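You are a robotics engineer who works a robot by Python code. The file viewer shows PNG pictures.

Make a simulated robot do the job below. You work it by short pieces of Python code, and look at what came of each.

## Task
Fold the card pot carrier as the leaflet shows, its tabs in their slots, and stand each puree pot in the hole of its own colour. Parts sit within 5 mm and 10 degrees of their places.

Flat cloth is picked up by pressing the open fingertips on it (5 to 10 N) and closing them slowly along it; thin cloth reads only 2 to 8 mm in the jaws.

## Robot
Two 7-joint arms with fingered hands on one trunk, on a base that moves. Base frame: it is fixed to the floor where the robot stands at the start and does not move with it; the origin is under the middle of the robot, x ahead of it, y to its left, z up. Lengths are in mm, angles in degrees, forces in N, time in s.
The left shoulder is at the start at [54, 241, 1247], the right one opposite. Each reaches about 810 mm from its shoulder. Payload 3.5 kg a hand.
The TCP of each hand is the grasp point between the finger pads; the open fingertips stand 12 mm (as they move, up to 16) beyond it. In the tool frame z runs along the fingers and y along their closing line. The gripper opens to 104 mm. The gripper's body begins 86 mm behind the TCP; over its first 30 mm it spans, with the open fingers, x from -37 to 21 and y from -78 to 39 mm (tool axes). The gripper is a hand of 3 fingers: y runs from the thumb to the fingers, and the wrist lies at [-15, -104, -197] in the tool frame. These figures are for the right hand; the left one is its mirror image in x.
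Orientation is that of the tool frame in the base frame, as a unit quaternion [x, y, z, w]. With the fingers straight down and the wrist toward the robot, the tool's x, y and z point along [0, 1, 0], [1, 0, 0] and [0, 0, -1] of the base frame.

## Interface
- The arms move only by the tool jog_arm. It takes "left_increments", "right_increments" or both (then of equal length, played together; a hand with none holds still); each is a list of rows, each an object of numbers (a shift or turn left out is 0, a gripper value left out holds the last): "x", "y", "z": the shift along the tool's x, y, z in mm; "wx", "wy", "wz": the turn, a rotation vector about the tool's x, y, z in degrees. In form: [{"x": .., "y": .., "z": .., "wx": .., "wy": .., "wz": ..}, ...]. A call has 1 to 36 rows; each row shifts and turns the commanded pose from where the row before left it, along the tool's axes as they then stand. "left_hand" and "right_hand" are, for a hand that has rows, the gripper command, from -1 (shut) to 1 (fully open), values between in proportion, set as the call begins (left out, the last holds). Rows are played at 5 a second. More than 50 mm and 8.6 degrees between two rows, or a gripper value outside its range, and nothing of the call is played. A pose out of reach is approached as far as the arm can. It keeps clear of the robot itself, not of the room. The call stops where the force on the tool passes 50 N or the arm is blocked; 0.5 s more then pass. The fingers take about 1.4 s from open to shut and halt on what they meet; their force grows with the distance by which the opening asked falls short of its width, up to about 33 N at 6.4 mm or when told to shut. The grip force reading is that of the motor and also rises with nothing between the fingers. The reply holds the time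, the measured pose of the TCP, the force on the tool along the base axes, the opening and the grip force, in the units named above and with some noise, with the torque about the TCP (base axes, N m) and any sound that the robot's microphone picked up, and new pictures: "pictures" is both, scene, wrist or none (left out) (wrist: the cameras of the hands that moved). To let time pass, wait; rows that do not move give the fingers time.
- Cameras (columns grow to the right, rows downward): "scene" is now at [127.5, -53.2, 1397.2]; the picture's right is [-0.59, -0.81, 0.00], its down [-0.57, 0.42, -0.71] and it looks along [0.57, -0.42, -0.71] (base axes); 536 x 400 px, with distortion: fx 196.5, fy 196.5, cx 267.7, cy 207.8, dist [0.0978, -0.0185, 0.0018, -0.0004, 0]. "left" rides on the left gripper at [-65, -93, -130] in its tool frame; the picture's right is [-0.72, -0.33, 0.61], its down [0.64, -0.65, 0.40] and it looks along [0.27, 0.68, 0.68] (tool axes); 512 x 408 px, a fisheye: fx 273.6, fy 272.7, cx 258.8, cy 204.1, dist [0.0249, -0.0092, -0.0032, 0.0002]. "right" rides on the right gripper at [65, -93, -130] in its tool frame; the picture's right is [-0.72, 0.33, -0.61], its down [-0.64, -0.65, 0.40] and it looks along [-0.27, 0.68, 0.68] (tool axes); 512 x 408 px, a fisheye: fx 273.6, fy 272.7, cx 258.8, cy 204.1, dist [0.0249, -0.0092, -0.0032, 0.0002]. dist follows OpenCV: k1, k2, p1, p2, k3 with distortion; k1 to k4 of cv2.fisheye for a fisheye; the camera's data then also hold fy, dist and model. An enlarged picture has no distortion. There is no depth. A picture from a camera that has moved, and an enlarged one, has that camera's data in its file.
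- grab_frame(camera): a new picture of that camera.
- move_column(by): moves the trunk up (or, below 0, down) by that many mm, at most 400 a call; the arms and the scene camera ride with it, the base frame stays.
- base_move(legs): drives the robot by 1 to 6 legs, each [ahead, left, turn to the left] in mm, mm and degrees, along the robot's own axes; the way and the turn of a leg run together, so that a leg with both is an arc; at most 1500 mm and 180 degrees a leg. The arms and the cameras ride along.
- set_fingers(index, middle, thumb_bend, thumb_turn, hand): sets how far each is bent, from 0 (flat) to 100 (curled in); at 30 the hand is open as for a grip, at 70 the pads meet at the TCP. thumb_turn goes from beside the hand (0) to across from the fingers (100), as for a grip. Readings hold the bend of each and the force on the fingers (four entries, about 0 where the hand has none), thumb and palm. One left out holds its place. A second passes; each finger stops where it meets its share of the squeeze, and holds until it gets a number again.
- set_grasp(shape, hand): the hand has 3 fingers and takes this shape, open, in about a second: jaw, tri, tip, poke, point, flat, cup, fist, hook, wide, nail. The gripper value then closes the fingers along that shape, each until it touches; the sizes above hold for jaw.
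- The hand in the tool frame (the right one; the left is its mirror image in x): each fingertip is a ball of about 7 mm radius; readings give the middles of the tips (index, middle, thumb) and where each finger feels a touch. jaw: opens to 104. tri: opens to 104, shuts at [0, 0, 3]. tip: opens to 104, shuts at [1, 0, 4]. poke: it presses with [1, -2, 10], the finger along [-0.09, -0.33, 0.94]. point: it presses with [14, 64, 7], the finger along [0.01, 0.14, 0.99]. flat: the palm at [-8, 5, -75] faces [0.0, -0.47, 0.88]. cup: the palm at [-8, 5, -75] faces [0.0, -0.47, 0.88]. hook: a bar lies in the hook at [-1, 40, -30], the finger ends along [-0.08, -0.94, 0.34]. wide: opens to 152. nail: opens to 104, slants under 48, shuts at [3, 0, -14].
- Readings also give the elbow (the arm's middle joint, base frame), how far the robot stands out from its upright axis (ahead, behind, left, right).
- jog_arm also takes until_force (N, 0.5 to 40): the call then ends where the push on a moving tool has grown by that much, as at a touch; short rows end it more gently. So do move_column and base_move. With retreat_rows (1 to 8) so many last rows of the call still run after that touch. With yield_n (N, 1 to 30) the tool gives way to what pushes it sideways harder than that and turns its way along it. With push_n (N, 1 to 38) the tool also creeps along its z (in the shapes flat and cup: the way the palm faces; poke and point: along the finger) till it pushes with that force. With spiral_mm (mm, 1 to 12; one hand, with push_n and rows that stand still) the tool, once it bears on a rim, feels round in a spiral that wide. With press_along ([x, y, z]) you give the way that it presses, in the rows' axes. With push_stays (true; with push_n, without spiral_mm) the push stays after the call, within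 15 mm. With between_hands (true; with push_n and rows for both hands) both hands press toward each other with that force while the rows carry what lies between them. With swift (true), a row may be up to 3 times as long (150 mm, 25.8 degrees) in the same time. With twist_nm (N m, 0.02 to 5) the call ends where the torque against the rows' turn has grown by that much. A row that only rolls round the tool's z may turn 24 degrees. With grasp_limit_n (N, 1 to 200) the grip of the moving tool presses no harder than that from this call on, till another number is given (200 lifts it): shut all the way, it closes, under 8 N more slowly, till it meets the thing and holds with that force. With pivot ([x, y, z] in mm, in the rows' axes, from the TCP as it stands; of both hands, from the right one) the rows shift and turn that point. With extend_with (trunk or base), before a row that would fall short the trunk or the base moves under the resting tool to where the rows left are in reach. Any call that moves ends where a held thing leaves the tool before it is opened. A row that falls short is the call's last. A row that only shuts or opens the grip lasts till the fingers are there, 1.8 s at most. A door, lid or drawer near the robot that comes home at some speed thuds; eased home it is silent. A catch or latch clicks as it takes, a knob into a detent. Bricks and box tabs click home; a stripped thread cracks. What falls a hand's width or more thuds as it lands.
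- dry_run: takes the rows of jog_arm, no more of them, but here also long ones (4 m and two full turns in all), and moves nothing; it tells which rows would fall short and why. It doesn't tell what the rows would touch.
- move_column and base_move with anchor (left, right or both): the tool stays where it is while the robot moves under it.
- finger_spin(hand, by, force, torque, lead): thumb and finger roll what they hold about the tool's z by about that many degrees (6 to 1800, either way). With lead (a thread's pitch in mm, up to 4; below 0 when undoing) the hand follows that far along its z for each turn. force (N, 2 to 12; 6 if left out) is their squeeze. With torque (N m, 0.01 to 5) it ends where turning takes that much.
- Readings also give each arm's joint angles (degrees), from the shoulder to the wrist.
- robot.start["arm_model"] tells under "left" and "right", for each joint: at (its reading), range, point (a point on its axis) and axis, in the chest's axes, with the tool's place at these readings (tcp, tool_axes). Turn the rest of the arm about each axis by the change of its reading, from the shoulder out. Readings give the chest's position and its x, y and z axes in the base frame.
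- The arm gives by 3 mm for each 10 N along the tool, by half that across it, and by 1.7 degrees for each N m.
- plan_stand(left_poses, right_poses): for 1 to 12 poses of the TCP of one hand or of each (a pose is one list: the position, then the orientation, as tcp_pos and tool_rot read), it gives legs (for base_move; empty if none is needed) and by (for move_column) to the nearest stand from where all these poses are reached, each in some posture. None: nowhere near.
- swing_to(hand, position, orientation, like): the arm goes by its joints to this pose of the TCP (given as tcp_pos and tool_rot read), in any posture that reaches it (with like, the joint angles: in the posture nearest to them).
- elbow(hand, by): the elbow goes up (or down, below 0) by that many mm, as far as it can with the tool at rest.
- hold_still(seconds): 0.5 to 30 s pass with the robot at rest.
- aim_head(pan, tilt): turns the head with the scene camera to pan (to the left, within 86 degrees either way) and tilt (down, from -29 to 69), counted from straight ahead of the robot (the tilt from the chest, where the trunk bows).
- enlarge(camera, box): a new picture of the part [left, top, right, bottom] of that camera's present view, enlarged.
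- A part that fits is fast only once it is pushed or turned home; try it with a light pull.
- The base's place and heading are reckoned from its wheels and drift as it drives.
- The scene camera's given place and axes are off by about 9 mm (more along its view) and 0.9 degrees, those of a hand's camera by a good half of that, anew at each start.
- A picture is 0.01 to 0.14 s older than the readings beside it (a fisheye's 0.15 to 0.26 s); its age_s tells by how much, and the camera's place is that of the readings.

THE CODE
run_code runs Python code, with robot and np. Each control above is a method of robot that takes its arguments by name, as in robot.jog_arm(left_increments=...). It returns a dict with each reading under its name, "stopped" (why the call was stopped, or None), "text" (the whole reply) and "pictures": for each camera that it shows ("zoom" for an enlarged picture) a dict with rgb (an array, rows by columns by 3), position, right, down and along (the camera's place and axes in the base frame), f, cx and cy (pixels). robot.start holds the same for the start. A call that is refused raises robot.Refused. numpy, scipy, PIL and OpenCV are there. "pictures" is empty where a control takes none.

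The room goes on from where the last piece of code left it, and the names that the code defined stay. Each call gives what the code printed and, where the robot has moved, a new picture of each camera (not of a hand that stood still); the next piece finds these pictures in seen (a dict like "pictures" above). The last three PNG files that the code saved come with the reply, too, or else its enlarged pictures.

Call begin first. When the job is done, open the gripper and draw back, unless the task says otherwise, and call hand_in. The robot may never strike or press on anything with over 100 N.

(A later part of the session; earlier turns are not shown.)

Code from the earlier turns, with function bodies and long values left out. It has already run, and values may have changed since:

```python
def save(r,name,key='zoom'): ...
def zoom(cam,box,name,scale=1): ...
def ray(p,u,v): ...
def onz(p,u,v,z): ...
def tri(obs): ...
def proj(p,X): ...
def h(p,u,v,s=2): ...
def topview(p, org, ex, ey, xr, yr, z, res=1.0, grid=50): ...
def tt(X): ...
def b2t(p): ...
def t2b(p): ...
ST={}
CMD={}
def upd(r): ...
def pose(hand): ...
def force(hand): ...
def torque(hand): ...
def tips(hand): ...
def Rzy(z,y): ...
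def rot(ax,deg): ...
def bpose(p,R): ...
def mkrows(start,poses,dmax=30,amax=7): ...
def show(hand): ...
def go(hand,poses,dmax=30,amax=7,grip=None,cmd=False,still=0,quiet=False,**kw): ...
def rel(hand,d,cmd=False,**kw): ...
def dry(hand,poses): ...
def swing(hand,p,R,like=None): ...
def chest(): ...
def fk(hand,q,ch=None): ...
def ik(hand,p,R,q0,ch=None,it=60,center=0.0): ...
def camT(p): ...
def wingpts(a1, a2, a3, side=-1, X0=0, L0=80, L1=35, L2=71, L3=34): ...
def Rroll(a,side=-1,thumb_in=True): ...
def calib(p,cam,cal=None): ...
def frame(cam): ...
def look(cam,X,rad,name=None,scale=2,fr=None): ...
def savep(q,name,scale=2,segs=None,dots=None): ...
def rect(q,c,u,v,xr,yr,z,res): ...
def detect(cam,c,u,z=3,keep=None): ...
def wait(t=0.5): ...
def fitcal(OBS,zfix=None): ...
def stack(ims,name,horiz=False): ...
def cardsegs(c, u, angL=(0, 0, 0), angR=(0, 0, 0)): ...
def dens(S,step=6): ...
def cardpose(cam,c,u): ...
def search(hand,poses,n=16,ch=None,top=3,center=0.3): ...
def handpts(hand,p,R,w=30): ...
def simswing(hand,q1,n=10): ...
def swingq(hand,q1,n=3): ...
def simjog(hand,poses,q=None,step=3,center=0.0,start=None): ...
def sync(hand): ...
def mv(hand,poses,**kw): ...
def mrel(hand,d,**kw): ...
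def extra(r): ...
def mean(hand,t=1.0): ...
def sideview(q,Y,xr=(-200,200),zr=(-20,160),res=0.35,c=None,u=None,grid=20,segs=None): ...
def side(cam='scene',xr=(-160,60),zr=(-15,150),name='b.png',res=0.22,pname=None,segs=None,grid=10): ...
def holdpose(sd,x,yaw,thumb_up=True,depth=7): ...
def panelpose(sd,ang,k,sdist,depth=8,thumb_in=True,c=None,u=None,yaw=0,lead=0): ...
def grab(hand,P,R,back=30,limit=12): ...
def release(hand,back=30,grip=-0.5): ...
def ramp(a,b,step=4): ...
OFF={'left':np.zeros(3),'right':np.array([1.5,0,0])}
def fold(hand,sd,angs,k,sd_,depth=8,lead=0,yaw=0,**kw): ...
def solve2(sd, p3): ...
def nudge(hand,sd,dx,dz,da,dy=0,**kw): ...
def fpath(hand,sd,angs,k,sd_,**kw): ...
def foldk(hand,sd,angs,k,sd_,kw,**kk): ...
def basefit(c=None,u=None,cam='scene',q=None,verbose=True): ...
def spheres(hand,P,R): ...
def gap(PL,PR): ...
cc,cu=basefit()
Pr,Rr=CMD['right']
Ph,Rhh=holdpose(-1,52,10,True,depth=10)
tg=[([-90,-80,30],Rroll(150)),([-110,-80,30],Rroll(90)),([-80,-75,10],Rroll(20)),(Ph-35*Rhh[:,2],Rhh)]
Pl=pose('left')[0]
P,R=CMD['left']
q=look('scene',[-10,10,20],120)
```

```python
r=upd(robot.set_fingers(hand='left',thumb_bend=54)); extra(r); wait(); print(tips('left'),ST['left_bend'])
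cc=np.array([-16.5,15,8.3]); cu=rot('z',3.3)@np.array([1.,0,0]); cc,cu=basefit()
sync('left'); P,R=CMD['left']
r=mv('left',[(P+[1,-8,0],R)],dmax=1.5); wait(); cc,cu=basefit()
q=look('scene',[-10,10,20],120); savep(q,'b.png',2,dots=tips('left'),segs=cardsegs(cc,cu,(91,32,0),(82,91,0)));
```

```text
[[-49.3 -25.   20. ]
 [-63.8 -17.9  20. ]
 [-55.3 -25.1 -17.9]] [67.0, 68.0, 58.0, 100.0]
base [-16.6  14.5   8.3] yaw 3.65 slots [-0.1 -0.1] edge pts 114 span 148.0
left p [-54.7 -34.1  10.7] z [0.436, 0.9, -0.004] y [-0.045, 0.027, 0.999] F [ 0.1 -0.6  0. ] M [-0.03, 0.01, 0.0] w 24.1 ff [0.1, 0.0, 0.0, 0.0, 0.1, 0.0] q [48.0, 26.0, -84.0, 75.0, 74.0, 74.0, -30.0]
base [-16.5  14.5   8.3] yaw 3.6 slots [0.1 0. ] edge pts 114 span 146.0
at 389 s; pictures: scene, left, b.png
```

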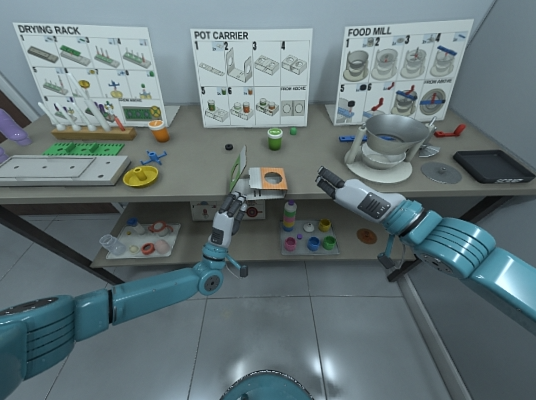

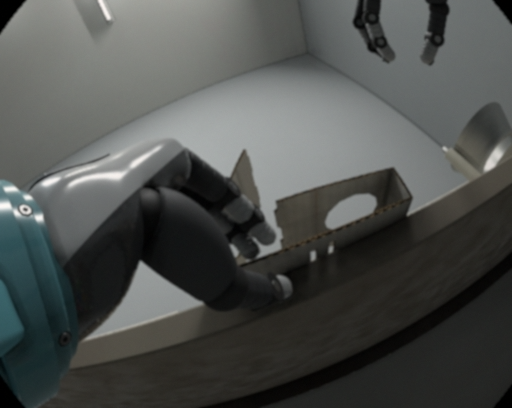

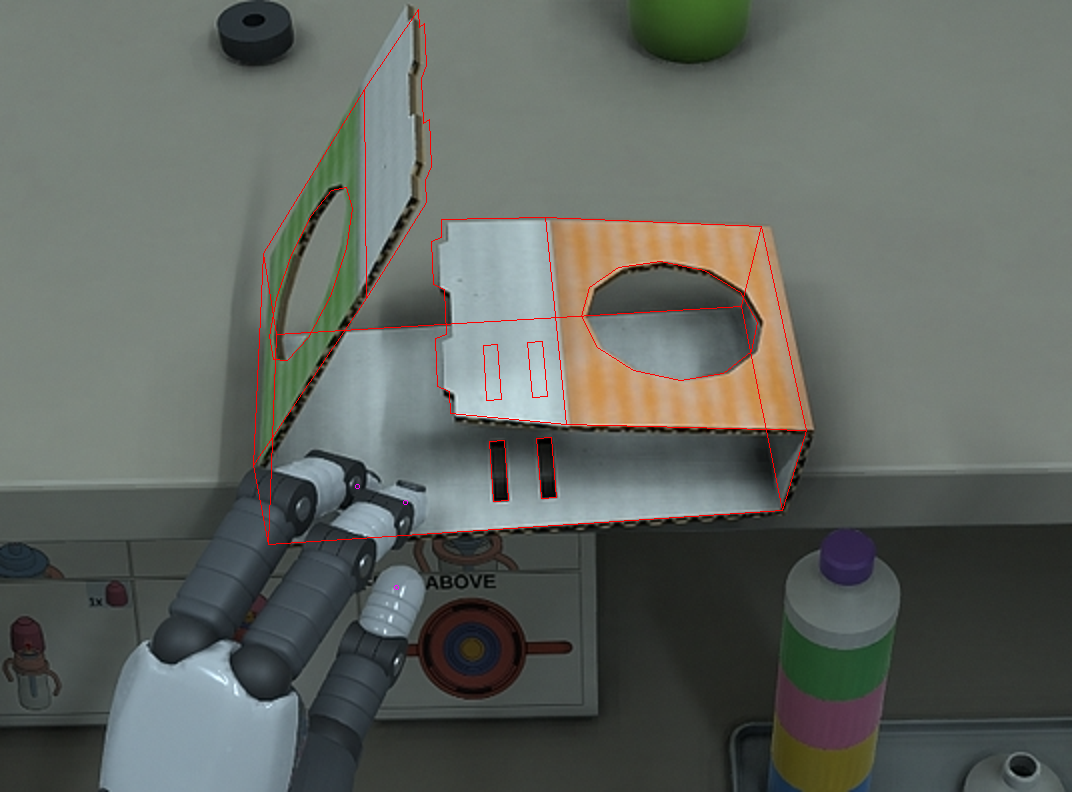

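```python
r=mrel('left',[-5,-38,0],dmax=5)
Ph,Rhh=holdpose(-1,50,10,True,depth=9)
tg=[([-90,-80,30],Rroll(150)),([-110,-80,30],Rroll(90)),([-80,-75,10],Rroll(20)),(Ph-35*Rhh[:,2],Rhh)]
r=mv('left',tg,dmax=15,amax=6,grip=-0.62); sync('left')
r=mv('left',[(Ph-20*Rhh[:,2],Rhh)],dmax=3); sync('left'); r=mv('left',[(Ph,Rhh)],dmax=3,until_force=2); wait(); show('left'); print(tips('left'),Ph)
cc,cu=basefit()
q=look('scene',Ph,60); savep(q,'a.png',2,dots=tips('left'));
q=look('left',Ph,50); savep(q,'b.png',2);
q=look('right',Ph,40); savep(q,'c.png',2);
```

```text
left p [-59.2 -73.    9.8] z [0.432, 0.902, -0.005] y [-0.044, 0.027, 0.999] F [ 0.3 -0.6  0.1] M [0.01, -0.03, -0.03] w 24.1 ff [0.0, 0.0, 0.0, 0.1, 0.0, 0.0] q [44.0, 29.0, -86.0, 83.0, 73.0, 76.0, -35.0]
left p [-66.7 -61.3   5.5] z [0.108, 0.994, 0.002] y [-0.0, 0.002, -1.0] F [-0.4  0.7  0.4] M [0.01, 0.01, 0.01] w 20.3 ff [0.0, 0.0, 0.1, 0.1, 0.0, 0.1] q [18.0, 1.0, -36.0, 117.0, 158.0, 75.0, 29.0]
left p [-66.8 -46.6   7.5] z [0.108, 0.994, 0.002] y [-0.0, 0.002, -1.0] F [0.3 0.3 0.3] M [-0.02, -0.03, 0.04] w 20.3 ff [0.0, 0.0, 0.1, 0.0, 0.0, 0.0] q [20.0, 1.0, -34.0, 115.0, 159.0, 74.0, 28.0]
left p [-63.3 -27.    7.2] z [0.111, 0.994, -0.003] y [-0.001, -0.003, -1.0] F [ 0.4  0.3 -0.1] M [-0.01, -0.0, 0.0] w 20.3 ff [0.0, 0.0, 0.0, 0.1, 0.1, 0.1] q [24.0, 0.0, -34.0, 111.0, 161.0, 73.0, 28.0]
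left p [-63.2 -27.    7.2] z [0.113, 0.994, -0.001] y [-0.001, -0.001, -1.0] F [-0.   1.1 -0.1] M [0.03, 0.01, -0.01] w 20.3 ff [0.0, 0.1, 0.0, 0.0, 0.0, 0.0] q [24.0, 0.0, -34.0, 111.0, 161.0, 73.0, 28.0]
[[-68.5 -22.6  -9.1]
 [-52.1 -24.4  -9.8]
 [-62.8 -24.2  24.8]] [-64.1 -25.8   6.9]
base [-16.4  14.6   8.3] yaw 3.63 slots [0.1 0.1] edge pts 119 span 125.0
at 403 s; pictures: scene, left, a.png, b.png, c.png
```

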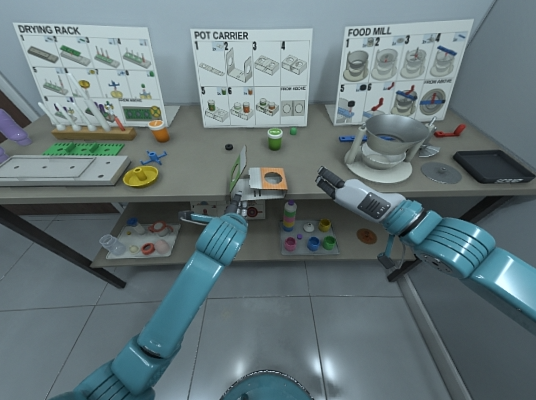

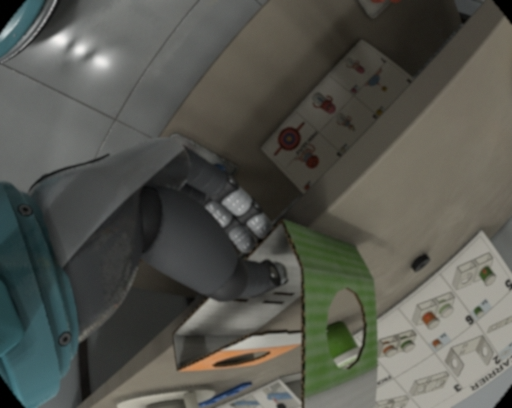

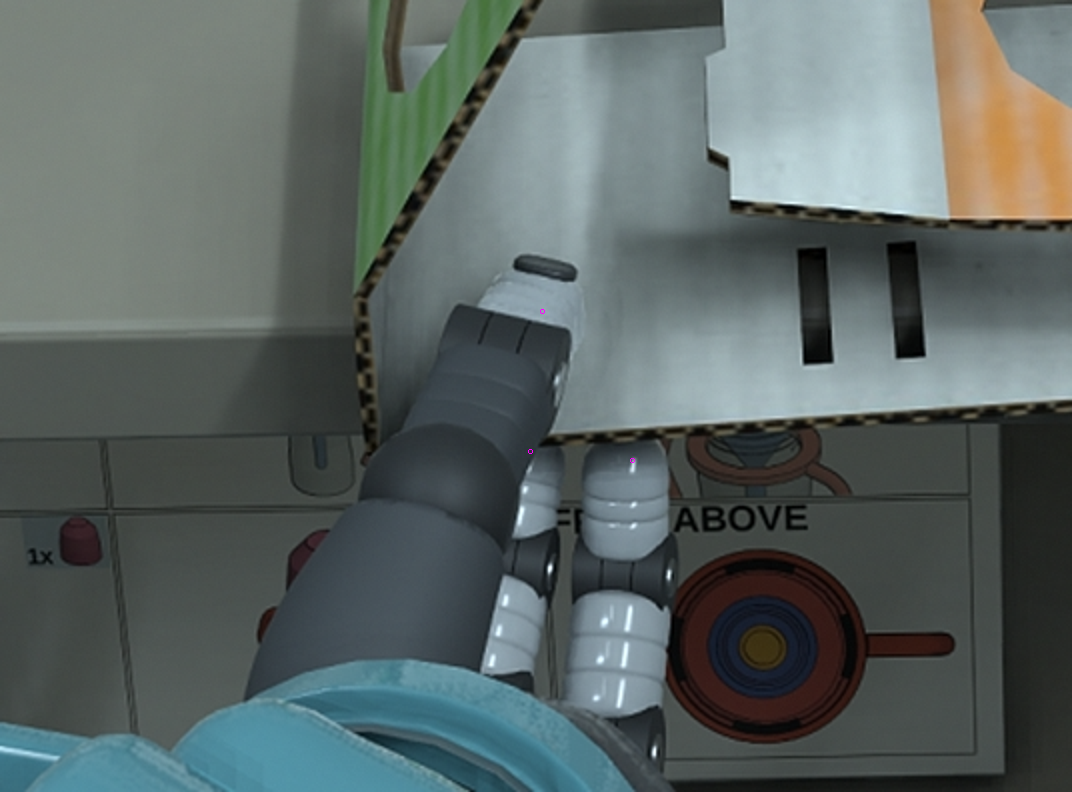

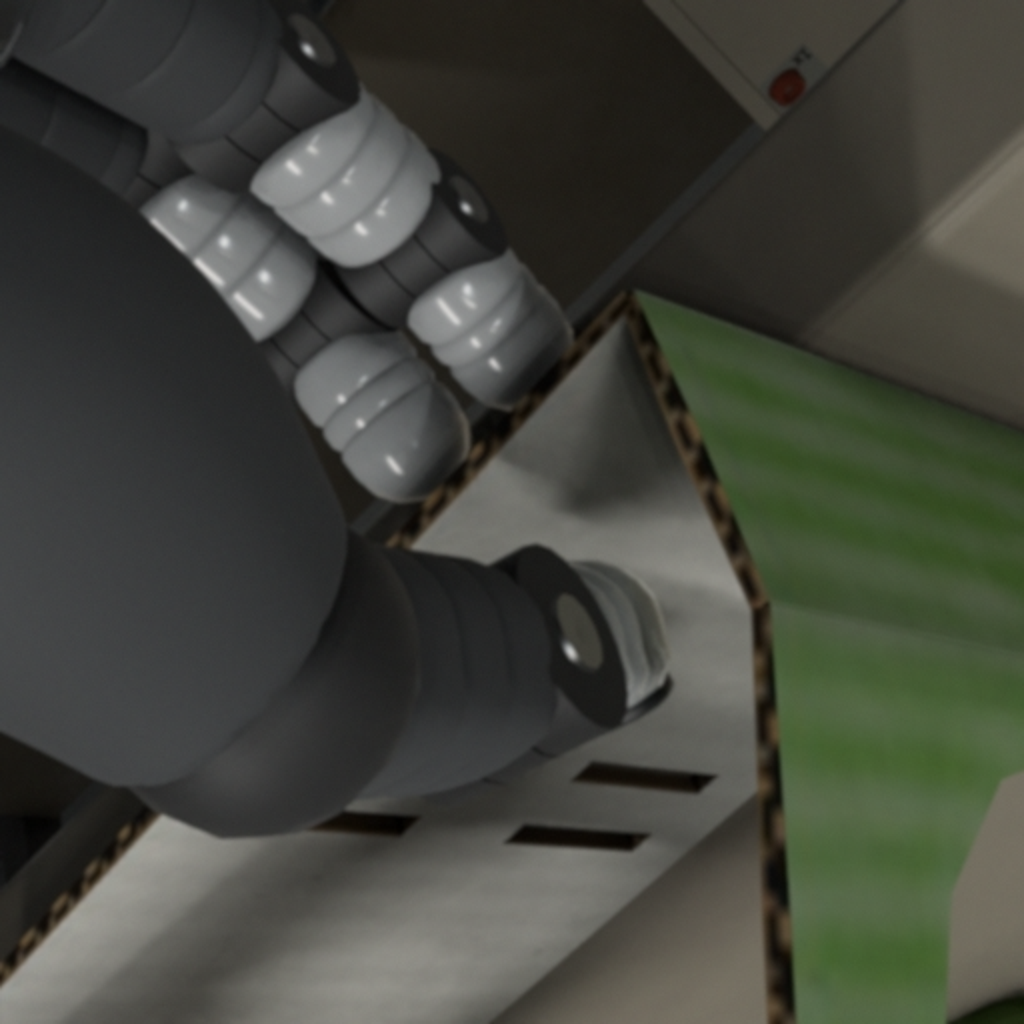

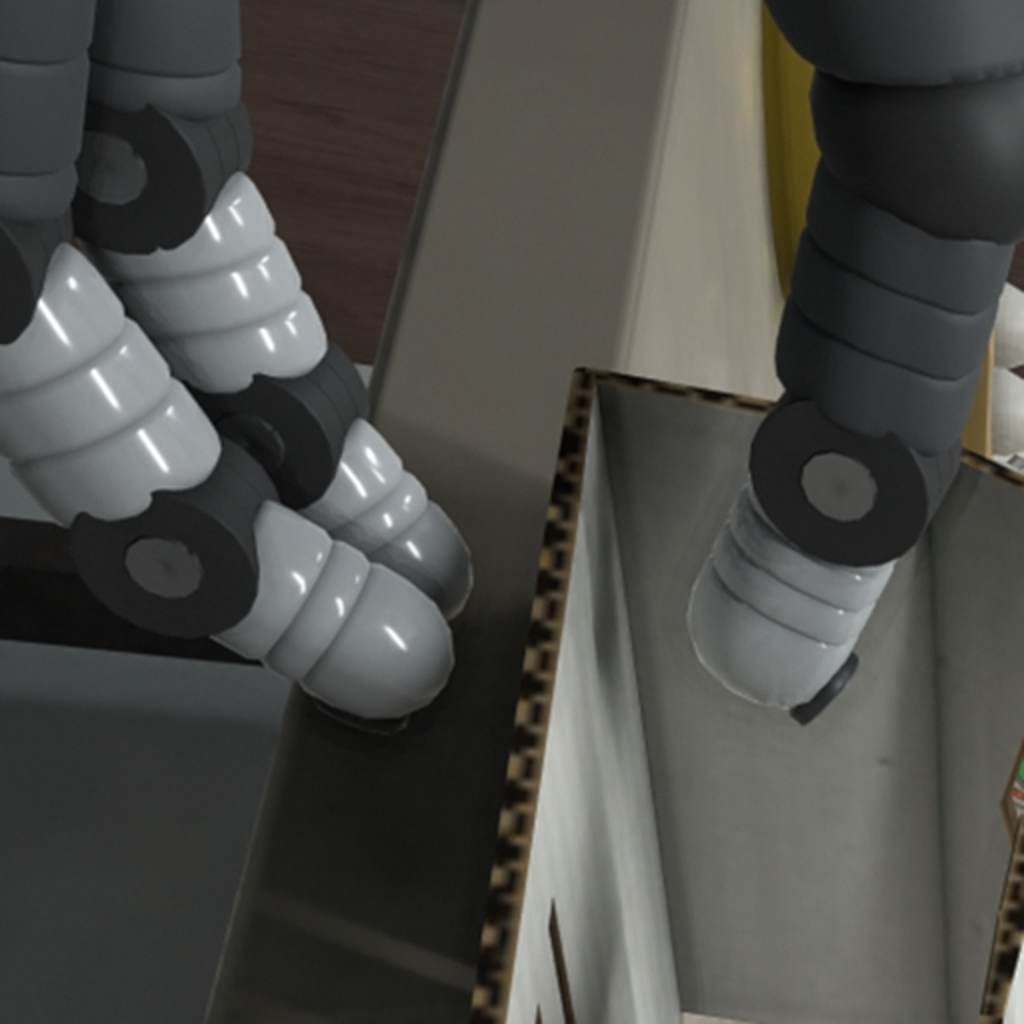

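```python
r=mv('left',[CMD['left']],grip=-0.82,still=2,quiet=True)
r=mv('left',[CMD['left']],grip=-1,grasp_limit_n=22,still=5); mean('left'); cc,cu=basefit()
yw=np.degrees(np.arctan2(cu[1],cu[0])); P,R=CMD['left']
r=mv('left',[(P,rot('z',-yw-0.3)@R)],amax=0.7); mean('left')
v_=np.cross([0,0,1],cu); cc=P+rot('z',-yw-0.3)@(cc-P); cu=rot('z',-yw-0.3)@cu; cc,cu=basefit()
q=side(name='b.png',xr=(-100,120),res=0.25,pname='a.png',segs=cardsegs(cc,cu,(91,31,0),(82,91,0)))
```

```text
left p [-63.6 -27.    6.9] z [0.112, 0.994, -0.002] y [0.0, -0.002, -1.0] F [-0.4  0.1  0.6] M [-0.0, 0.03, -0.01] w 0.6 ff [13.0, 7.1, 0.1, 0.0, 20.5, 0.1] q [24.0, 0.0, -34.0, 111.0, 161.0, 73.0, 28.0]
left mean F [0.06, -0.14, 0.16] M [0.01, 0.05, 0.01] touch [[-1.7, 1.6, 3.1], [12.3, 2.1, 2.2], [2.0, -1.3, 2.9]]
base [-16.4  13.6   8.3] yaw 4.44 slots [] edge pts 127 span 151.0
left p [-62.8 -27.    6.9] z [0.187, 0.982, -0.003] y [0.001, -0.003, -1.0] F [ 0.2  0.2 -0.4] M [-0.02, 0.0, 0.01] w 0.0 ff [12.6, 7.1, 0.0, 0.0, 20.1, 0.1] q [18.0, -7.0, -25.0, 113.0, 164.0, 69.0, 12.0]
left mean F [0.06, 0.11, 0.56] M [0.01, 0.06, -0.01] touch [[-1.6, 1.5, 3.4], [12.9, 2.6, 3.5], [1.6, -0.8, 3.5]]
base [-13.3   8.9   8.3] yaw -0.87 slots [] edge pts 125 span 150.0
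at 410 s; pictures: scene, left, b.png, a.png
```

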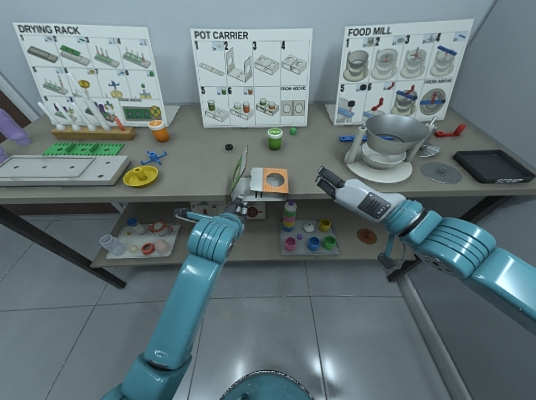

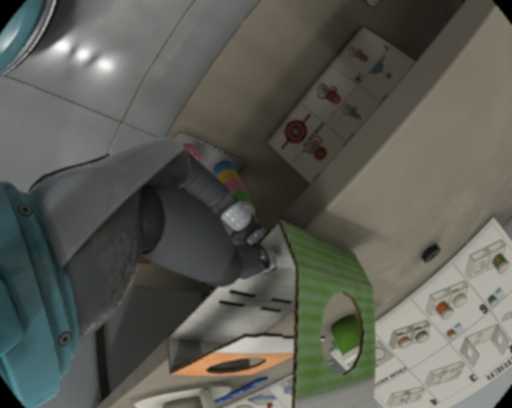

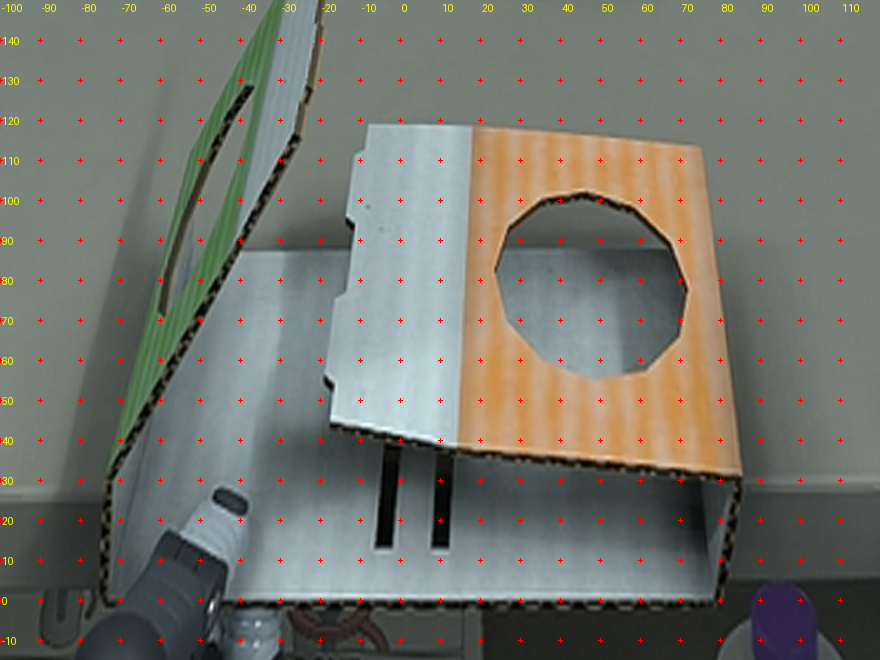

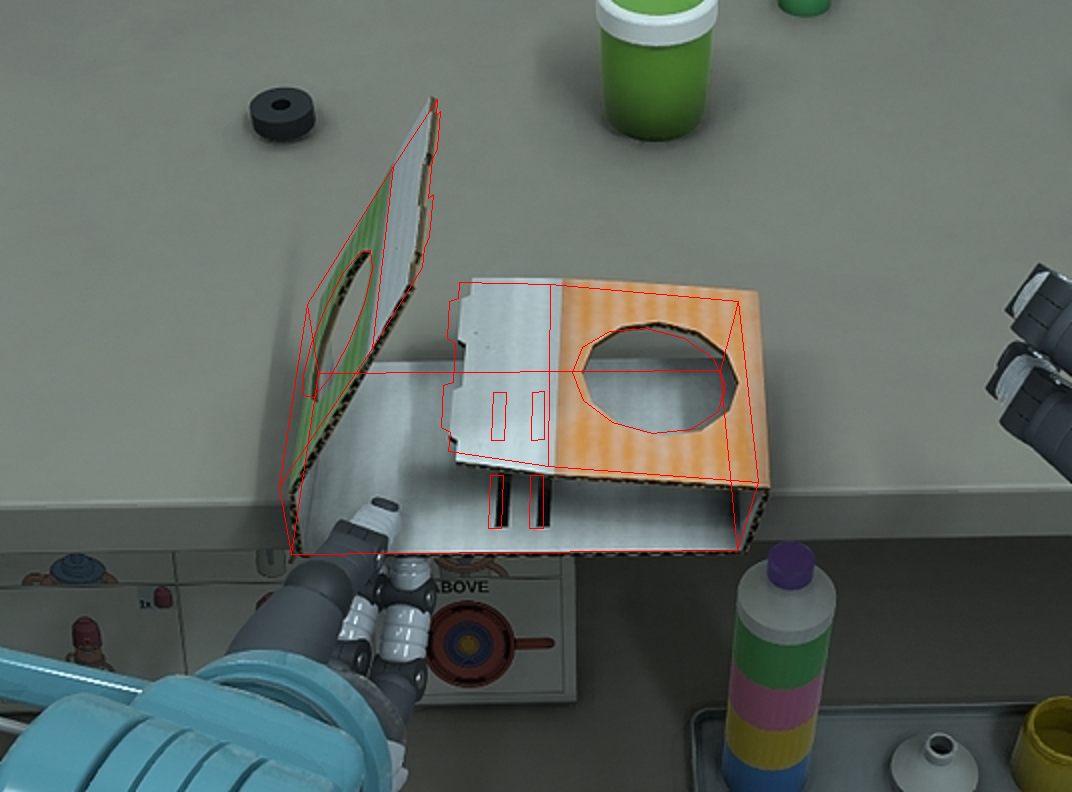

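```python
P,R=CMD['left']
tg=[(P+[0,1.5,0.5],rot('z',0.8)@rot('x',-5)@R)]
dry('left',tg)
r=mv('left',tg,amax=0.8,dmax=0.5); mean('left')
cc,cu=basefit(c=cc+[2,2,0])
q=side(name='b.png',xr=(-100,120),res=0.25,pname='a.png',segs=cardsegs(cc,cu,(91,31,0),(82,91,0)))
q=look('right',cc+[0,0,10],90); savep(q,'c.png',2);
```

```text
left hand would fall short: row 1 (row 1: the arm would meet the robot's body; short by 3.0 mm and 5.0 degrees; another posture of the arm reaches the last pose; with extend_with the robot looks for a place from which the rows are in reach)
left fingertips at the last pose, as now bent (base frame): [[408.0, -325.0, 816.0], [401.0, -337.0, 815.0], [406.0, -328.0, 828.0]]
left p [-62.8 -27.    6.7] z [0.187, 0.982, -0.013] y [0.0, -0.013, -1.0] F [-0.9  0.7 -0.3] M [0.01, 0.03, 0.02] w 0.0 ff [13.4, 7.0, 0.0, 0.0, 20.5, 0.0] q [18.0, -7.0, -25.0, 113.0, 164.0, 70.0, 12.0]
left mean F [0.13, 0.08, -0.22] M [-0.02, 0.05, 0.03] touch [[-3.5, 2.8, 2.8], [12.1, 1.8, 4.1], [1.8, -0.8, 3.3]]
base [-11.3   8.5   8.3] yaw -1.1 slots [] edge pts 126 span 151.0
at 413 s; pictures: scene, left, b.png, a.png, c.png
```

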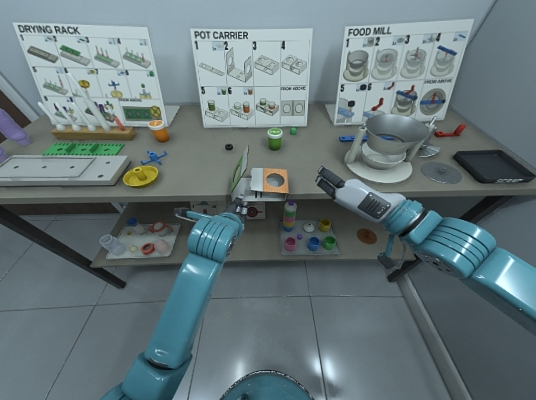

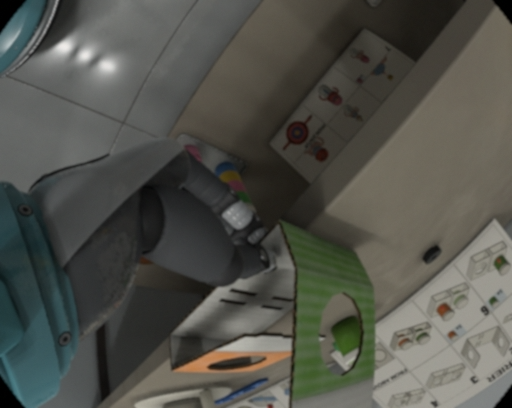

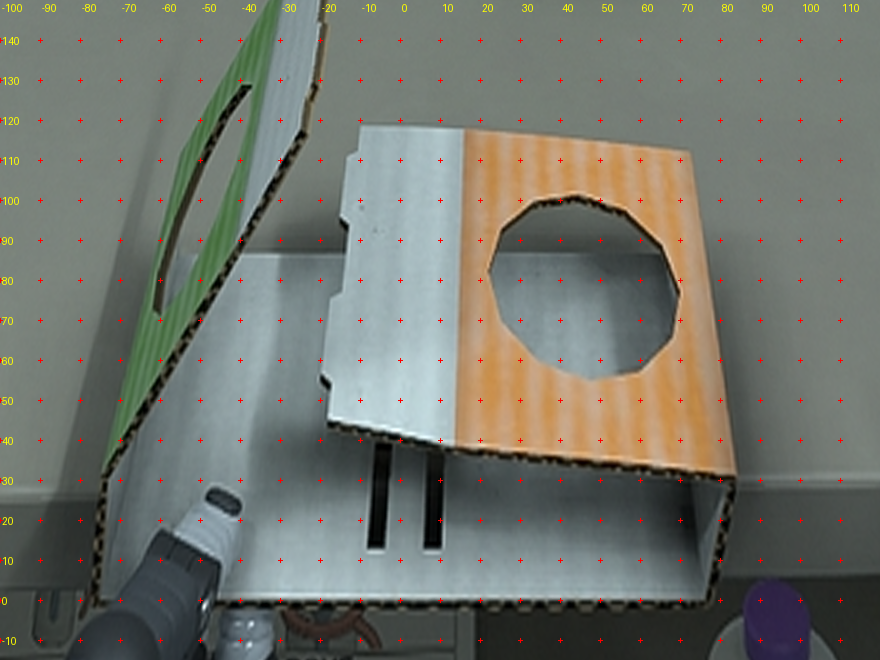

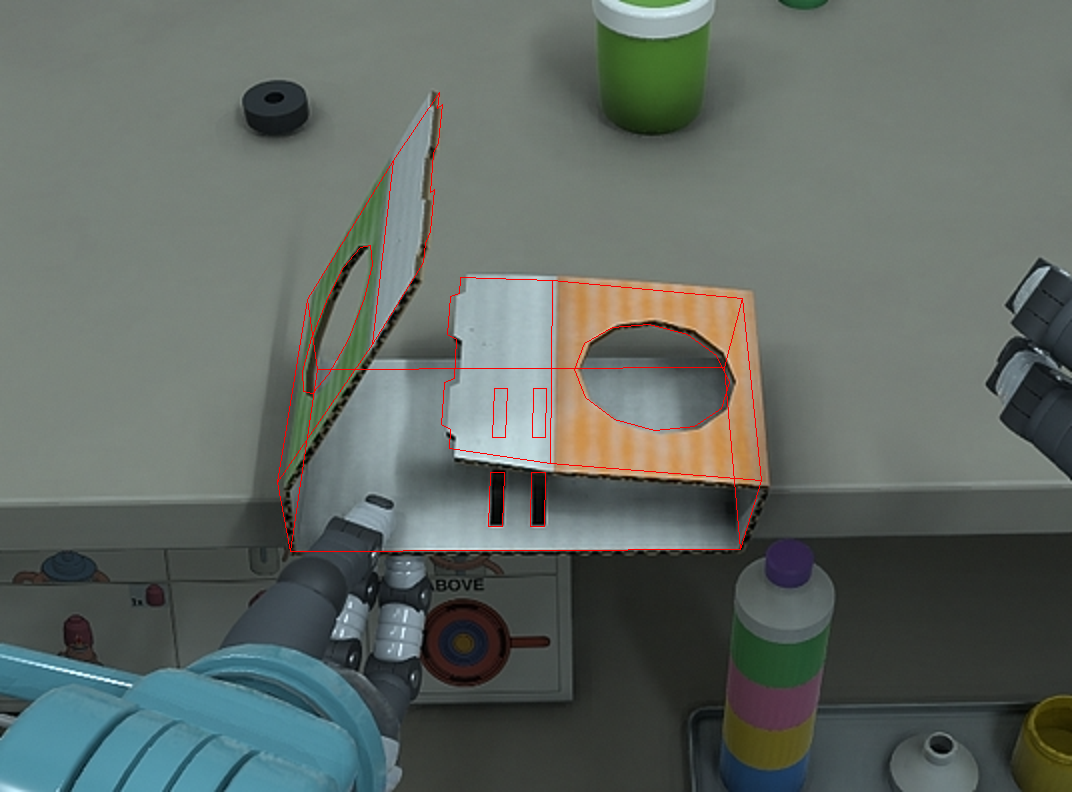

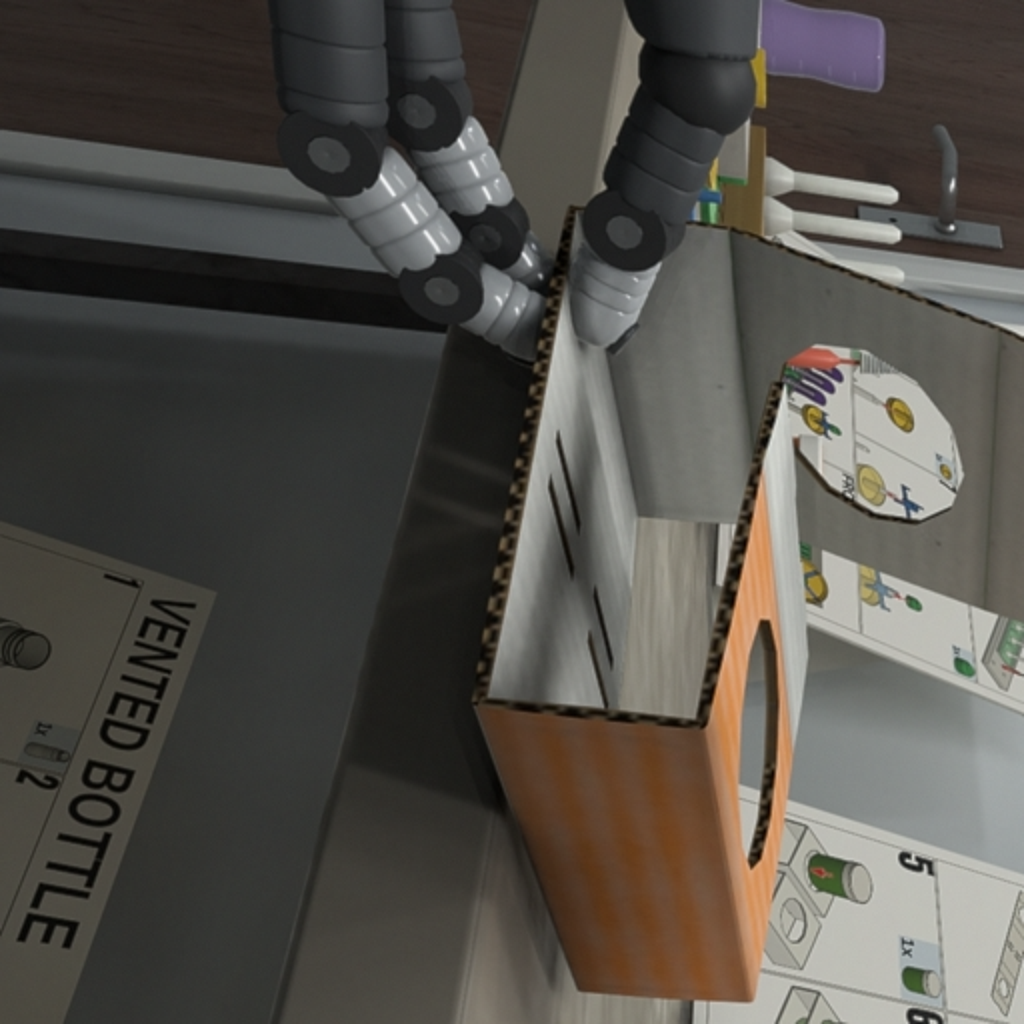

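```python
sync('left'); P,R=CMD['left']
tg=[(P+[0,1.5,1.5],rot('z',2.0)@R)]
dry('left',tg)
r=mv('left',tg,amax=0.8,dmax=0.5,grip=-1,grasp_limit_n=14,still=3); mean('left')
cc,cu=basefit(c=cc+[-1,3,0],u=rot('z',2)@cu)
q=side(name='b.png',xr=(-100,120),res=0.25)
```

```text
every row is in reach
left fingertips at the last pose, as now bent (base frame): [[407.0, -323.0, 817.0], [400.0, -336.0, 816.0], [404.0, -327.0, 829.0]]
left p [-63.6 -25.3   6.9] z [0.152, 0.988, -0.009] y [0.0, -0.009, -1.0] F [-0.9  0.6 -0.1] M [0.01, 0.03, -0.04] w 0.6 ff [7.5, 5.2, 0.0, 0.0, 12.7, 0.1] q [22.0, -2.0, -30.0, 112.0, 164.0, 72.0, 22.0]
left mean F [0.29, 0.23, 0.08] M [-0.02, -0.03, -0.02] touch [[-6.7, 2.4, 2.6], [11.9, 2.4, 3.2], [1.2, -0.8, 3.9]]
base [-14.1  12.9   8.3] yaw 0.12 slots [-1.8] edge pts 127 span 151.0
at 416 s; pictures: scene, left, b.png
```

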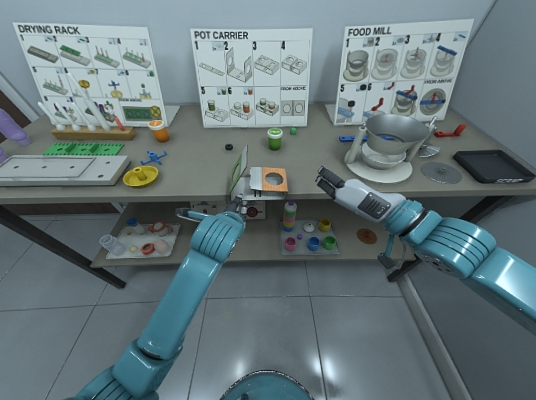

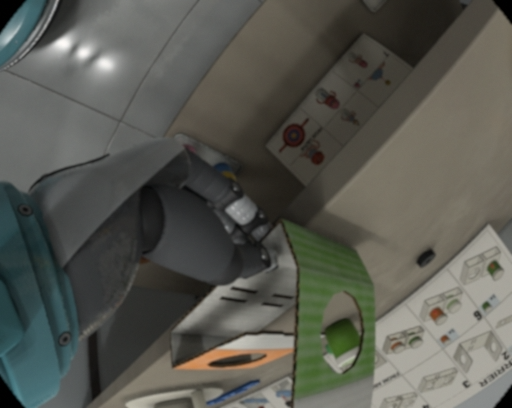

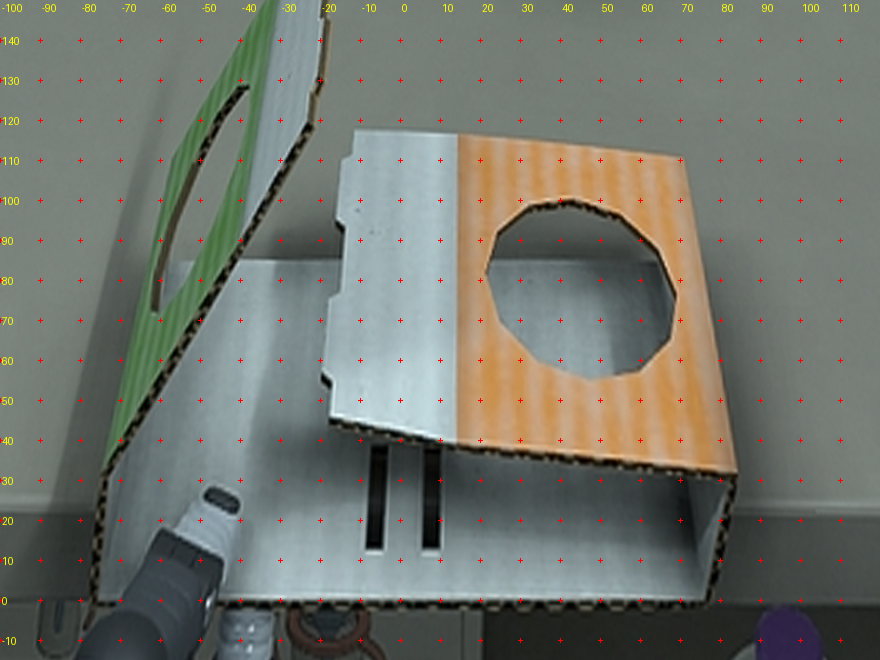

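```python
r=mrel('left',[0,0,1.2],dmax=0.4); mean('left'); cc,cu=basefit()
q=side(name='b.png',xr=(-100,120),res=0.25)
sync('right')
OFF['right']=np.array([3.0,1.0,-0.5])
kw=dict(thumb_in=True,depth=11,yaw=-22)
Pg,Rg=fpath('right',-1,[(91,31,0)],2,15,**kw)[0]
print('B'); dry('right',[(Pg-40*Rg[:,2],Rg),(Pg,Rg)]+fpath('right',-1,ramp((91,31,0),(91,88,0),10),2,15,**kw))
for tl in (8,14,20):
    kc=dict(depth=10,yaw=tl); Pc,Rc=fpath('right',1,[(82,91,0)],2,18,**kc)[0]
    print('C',tl); dry('right',[(Pc-40*Rc[:,2],Rc),(Pc,Rc)]+fpath('right',1,ramp((82,91,0),(72,84,40),15)+ramp((72,84,40),(72,80,132),15)+ramp((72,80,132),(86,88,90),15)+[(90,90,90)],2,18,**kc))
```

```text
left p [-64.6 -25.6   8.6] z [0.152, 0.988, -0.013] y [0.001, -0.013, -1.0] F [-0.   0.5  0.4] M [0.0, 0.02, 0.0] w 0.6 ff [7.2, 5.1, 0.1, 0.0, 12.3, 0.1] q [22.0, -2.0, -30.0, 112.0, 164.0, 73.0, 22.0]
left mean F [-0.11, 0.07, 0.11] M [-0.01, -0.01, 0.0] touch [[-7.6, 2.1, 2.7], [11.0, 3.3, 2.5], [0.7, -1.2, 3.3]]
base [-14.3  13.6   8.3] yaw -0.13 slots [-0.1] edge pts 125 span 152.0
B
every row is in reach
right fingertips at the last pose, as now bent (base frame): [[387.0, -374.0, 875.0], [386.0, -391.0, 876.0], [386.0, -381.0, 834.0]]
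C 8
every row is in reach
right fingertips at the last pose, as now bent (base frame): [[393.0, -363.0, 829.0], [395.0, -363.0, 846.0], [377.0, -400.0, 836.0]]
C 14
every row is in reach
right fingertips at the last pose, as now bent (base frame): [[392.0, -362.0, 829.0], [396.0, -364.0, 846.0], [376.0, -400.0, 835.0]]
C 20
every row is in reach
right fingertips at the last pose, as now bent (base frame): [[392.0, -362.0, 829.0], [397.0, -364.0, 845.0], [376.0, -400.0, 835.0]]
at 418 s; pictures: scene, left, b.png
```

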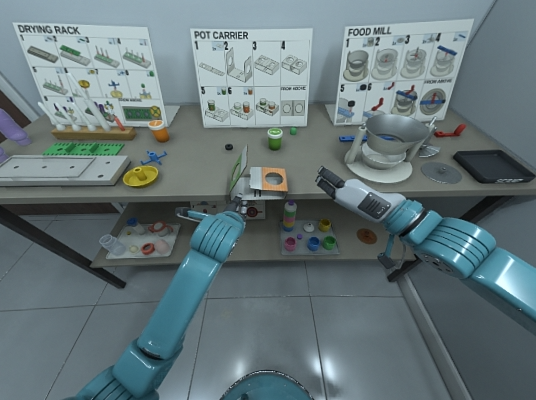

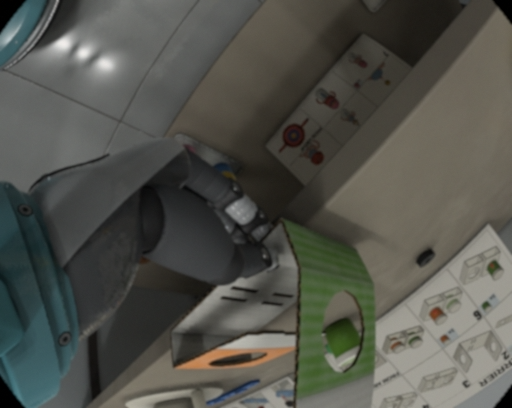

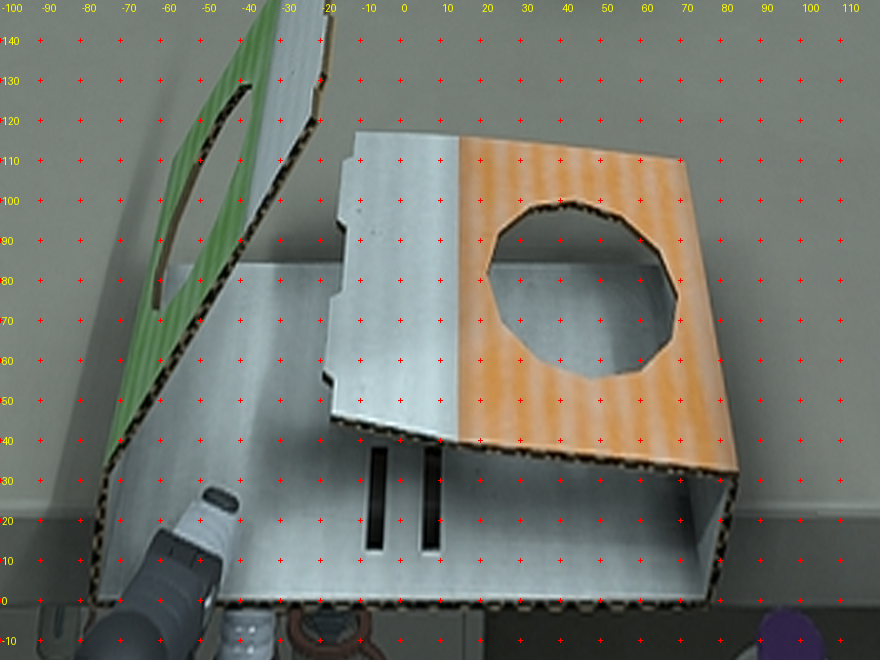

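```python
Pg,Rg=fpath('right',-1,[(94,27,0)],2,15,**kw)[0]
r=mv('right',[(Pg-45*Rg[:,2]+[25,0,0],Rg),(Pg-35*Rg[:,2],Rg)],dmax=15,amax=5,grip=-0.5); sync('right')
ok=grab('right',Pg,Rg,back=25,limit=10); mean('left')
if ok:
    foldk('right',-1,ramp((94,27,0),(91,62,0),3),2,15,kw); mean('left'); cc,cu=basefit()
    foldk('right',-1,ramp((91,62,0),(91,84,0),2),2,15,kw); mean('left')
    q=side(name='b.png',xr=(-100,120),zr=(-15,110),res=0.22)
    q=look('left',cc+[0,-20,25],90); savep(q,'a.png',2)
    q=look('right',cc+[0,-46,25],90); savep(q,'c.png',2)
```

```text
right p [-38.4 -55.1 123. ] z [-0.196, 0.928, -0.316] y [-0.858, -0.006, 0.514] F [1.  0.1 0.4] M [-0.04, -0.02, 0.01] w 26.9 ff [0.0, 0.0, 0.0, 0.1, 0.0, 0.1] q [34.0, 13.0, -42.0, 117.0, 7.0, -30.0, -36.0]
right p [-40.3 -20.6 111.1] z [-0.186, 0.928, -0.324] y [-0.858, 0.007, 0.513] F [ 0.2 -0.  -0.1] M [0.04, 0.01, 0.03] w 0.0 ff [7.1, 2.5, 0.1, 0.0, 9.4, 0.1] q [38.0, 12.0, -43.0, 109.0, 9.0, -26.0, -35.0]
right mean F [-0.06, 0.17, 0.19] M [0.01, 0.0, 0.03] touch [[5.6, 1.7, 4.3], [-11.1, 2.2, 2.9], [0.0, -1.9, 3.4]]
left mean F [-0.0, 0.01, -0.24] M [-0.05, -0.01, 0.01] touch [[-5.7, 1.8, 3.8], [11.2, 1.9, 3.1], [0.2, -1.1, 3.6]]
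right p [-12.6 -19.9  76. ] z [-0.336, 0.927, -0.168] y [-0.449, -0.001, 0.893] F [2.6 0.4 2.5] M [-0.02, 0.0, -0.02] w 0.0 ff [7.8, 2.7, 0.0, 0.1, 9.4, 0.1] q [26.0, 9.0, -36.0, 95.0, 15.0, 14.0, -26.0]
right mean F [2.24, 0.26, 2.31] M [0.03, 0.05, 0.02] touch [[6.3, 1.9, 5.2], [-10.1, 2.0, 4.0], [-0.6, -0.7, 3.0]]
left mean F [-1.71, -0.09, -1.74] M [-0.04, 0.0, 0.01] touch [[-4.9, 2.1, 3.0], [11.4, 2.0, 3.2], [-0.4, -0.7, 3.2]]
base [-14.3  15.7   8.3] yaw 2.35 slots [] edge pts 53 span 152.0
right p [ -0.2 -17.8  47.6] z [-0.412, 0.911, -0.031] y [-0.087, -0.006, 0.996] F [2.4 0.3 1.4] M [-0.01, 0.03, -0.02] w 0.0 ff [7.9, 2.9, 0.0, 0.0, 10.7, 0.0] q [27.0, 6.0, -38.0, 77.0, 21.0, 40.0, -15.0]
right mean F [1.99, -0.07, 1.8] M [0.03, 0.01, 0.0] touch [[6.0, 2.3, 5.5], [-10.9, 2.5, 4.2], [-0.7, -0.6, 3.0]]
left mean F [-1.87, -0.13, -1.7] M [-0.02, 0.02, -0.03] touch [[-5.7, 1.5, 3.0], [11.3, 1.8, 3.6], [-0.6, -1.5, 2.9]]
at 438 s; pictures: scene, right, b.png, a.png, c.png
```

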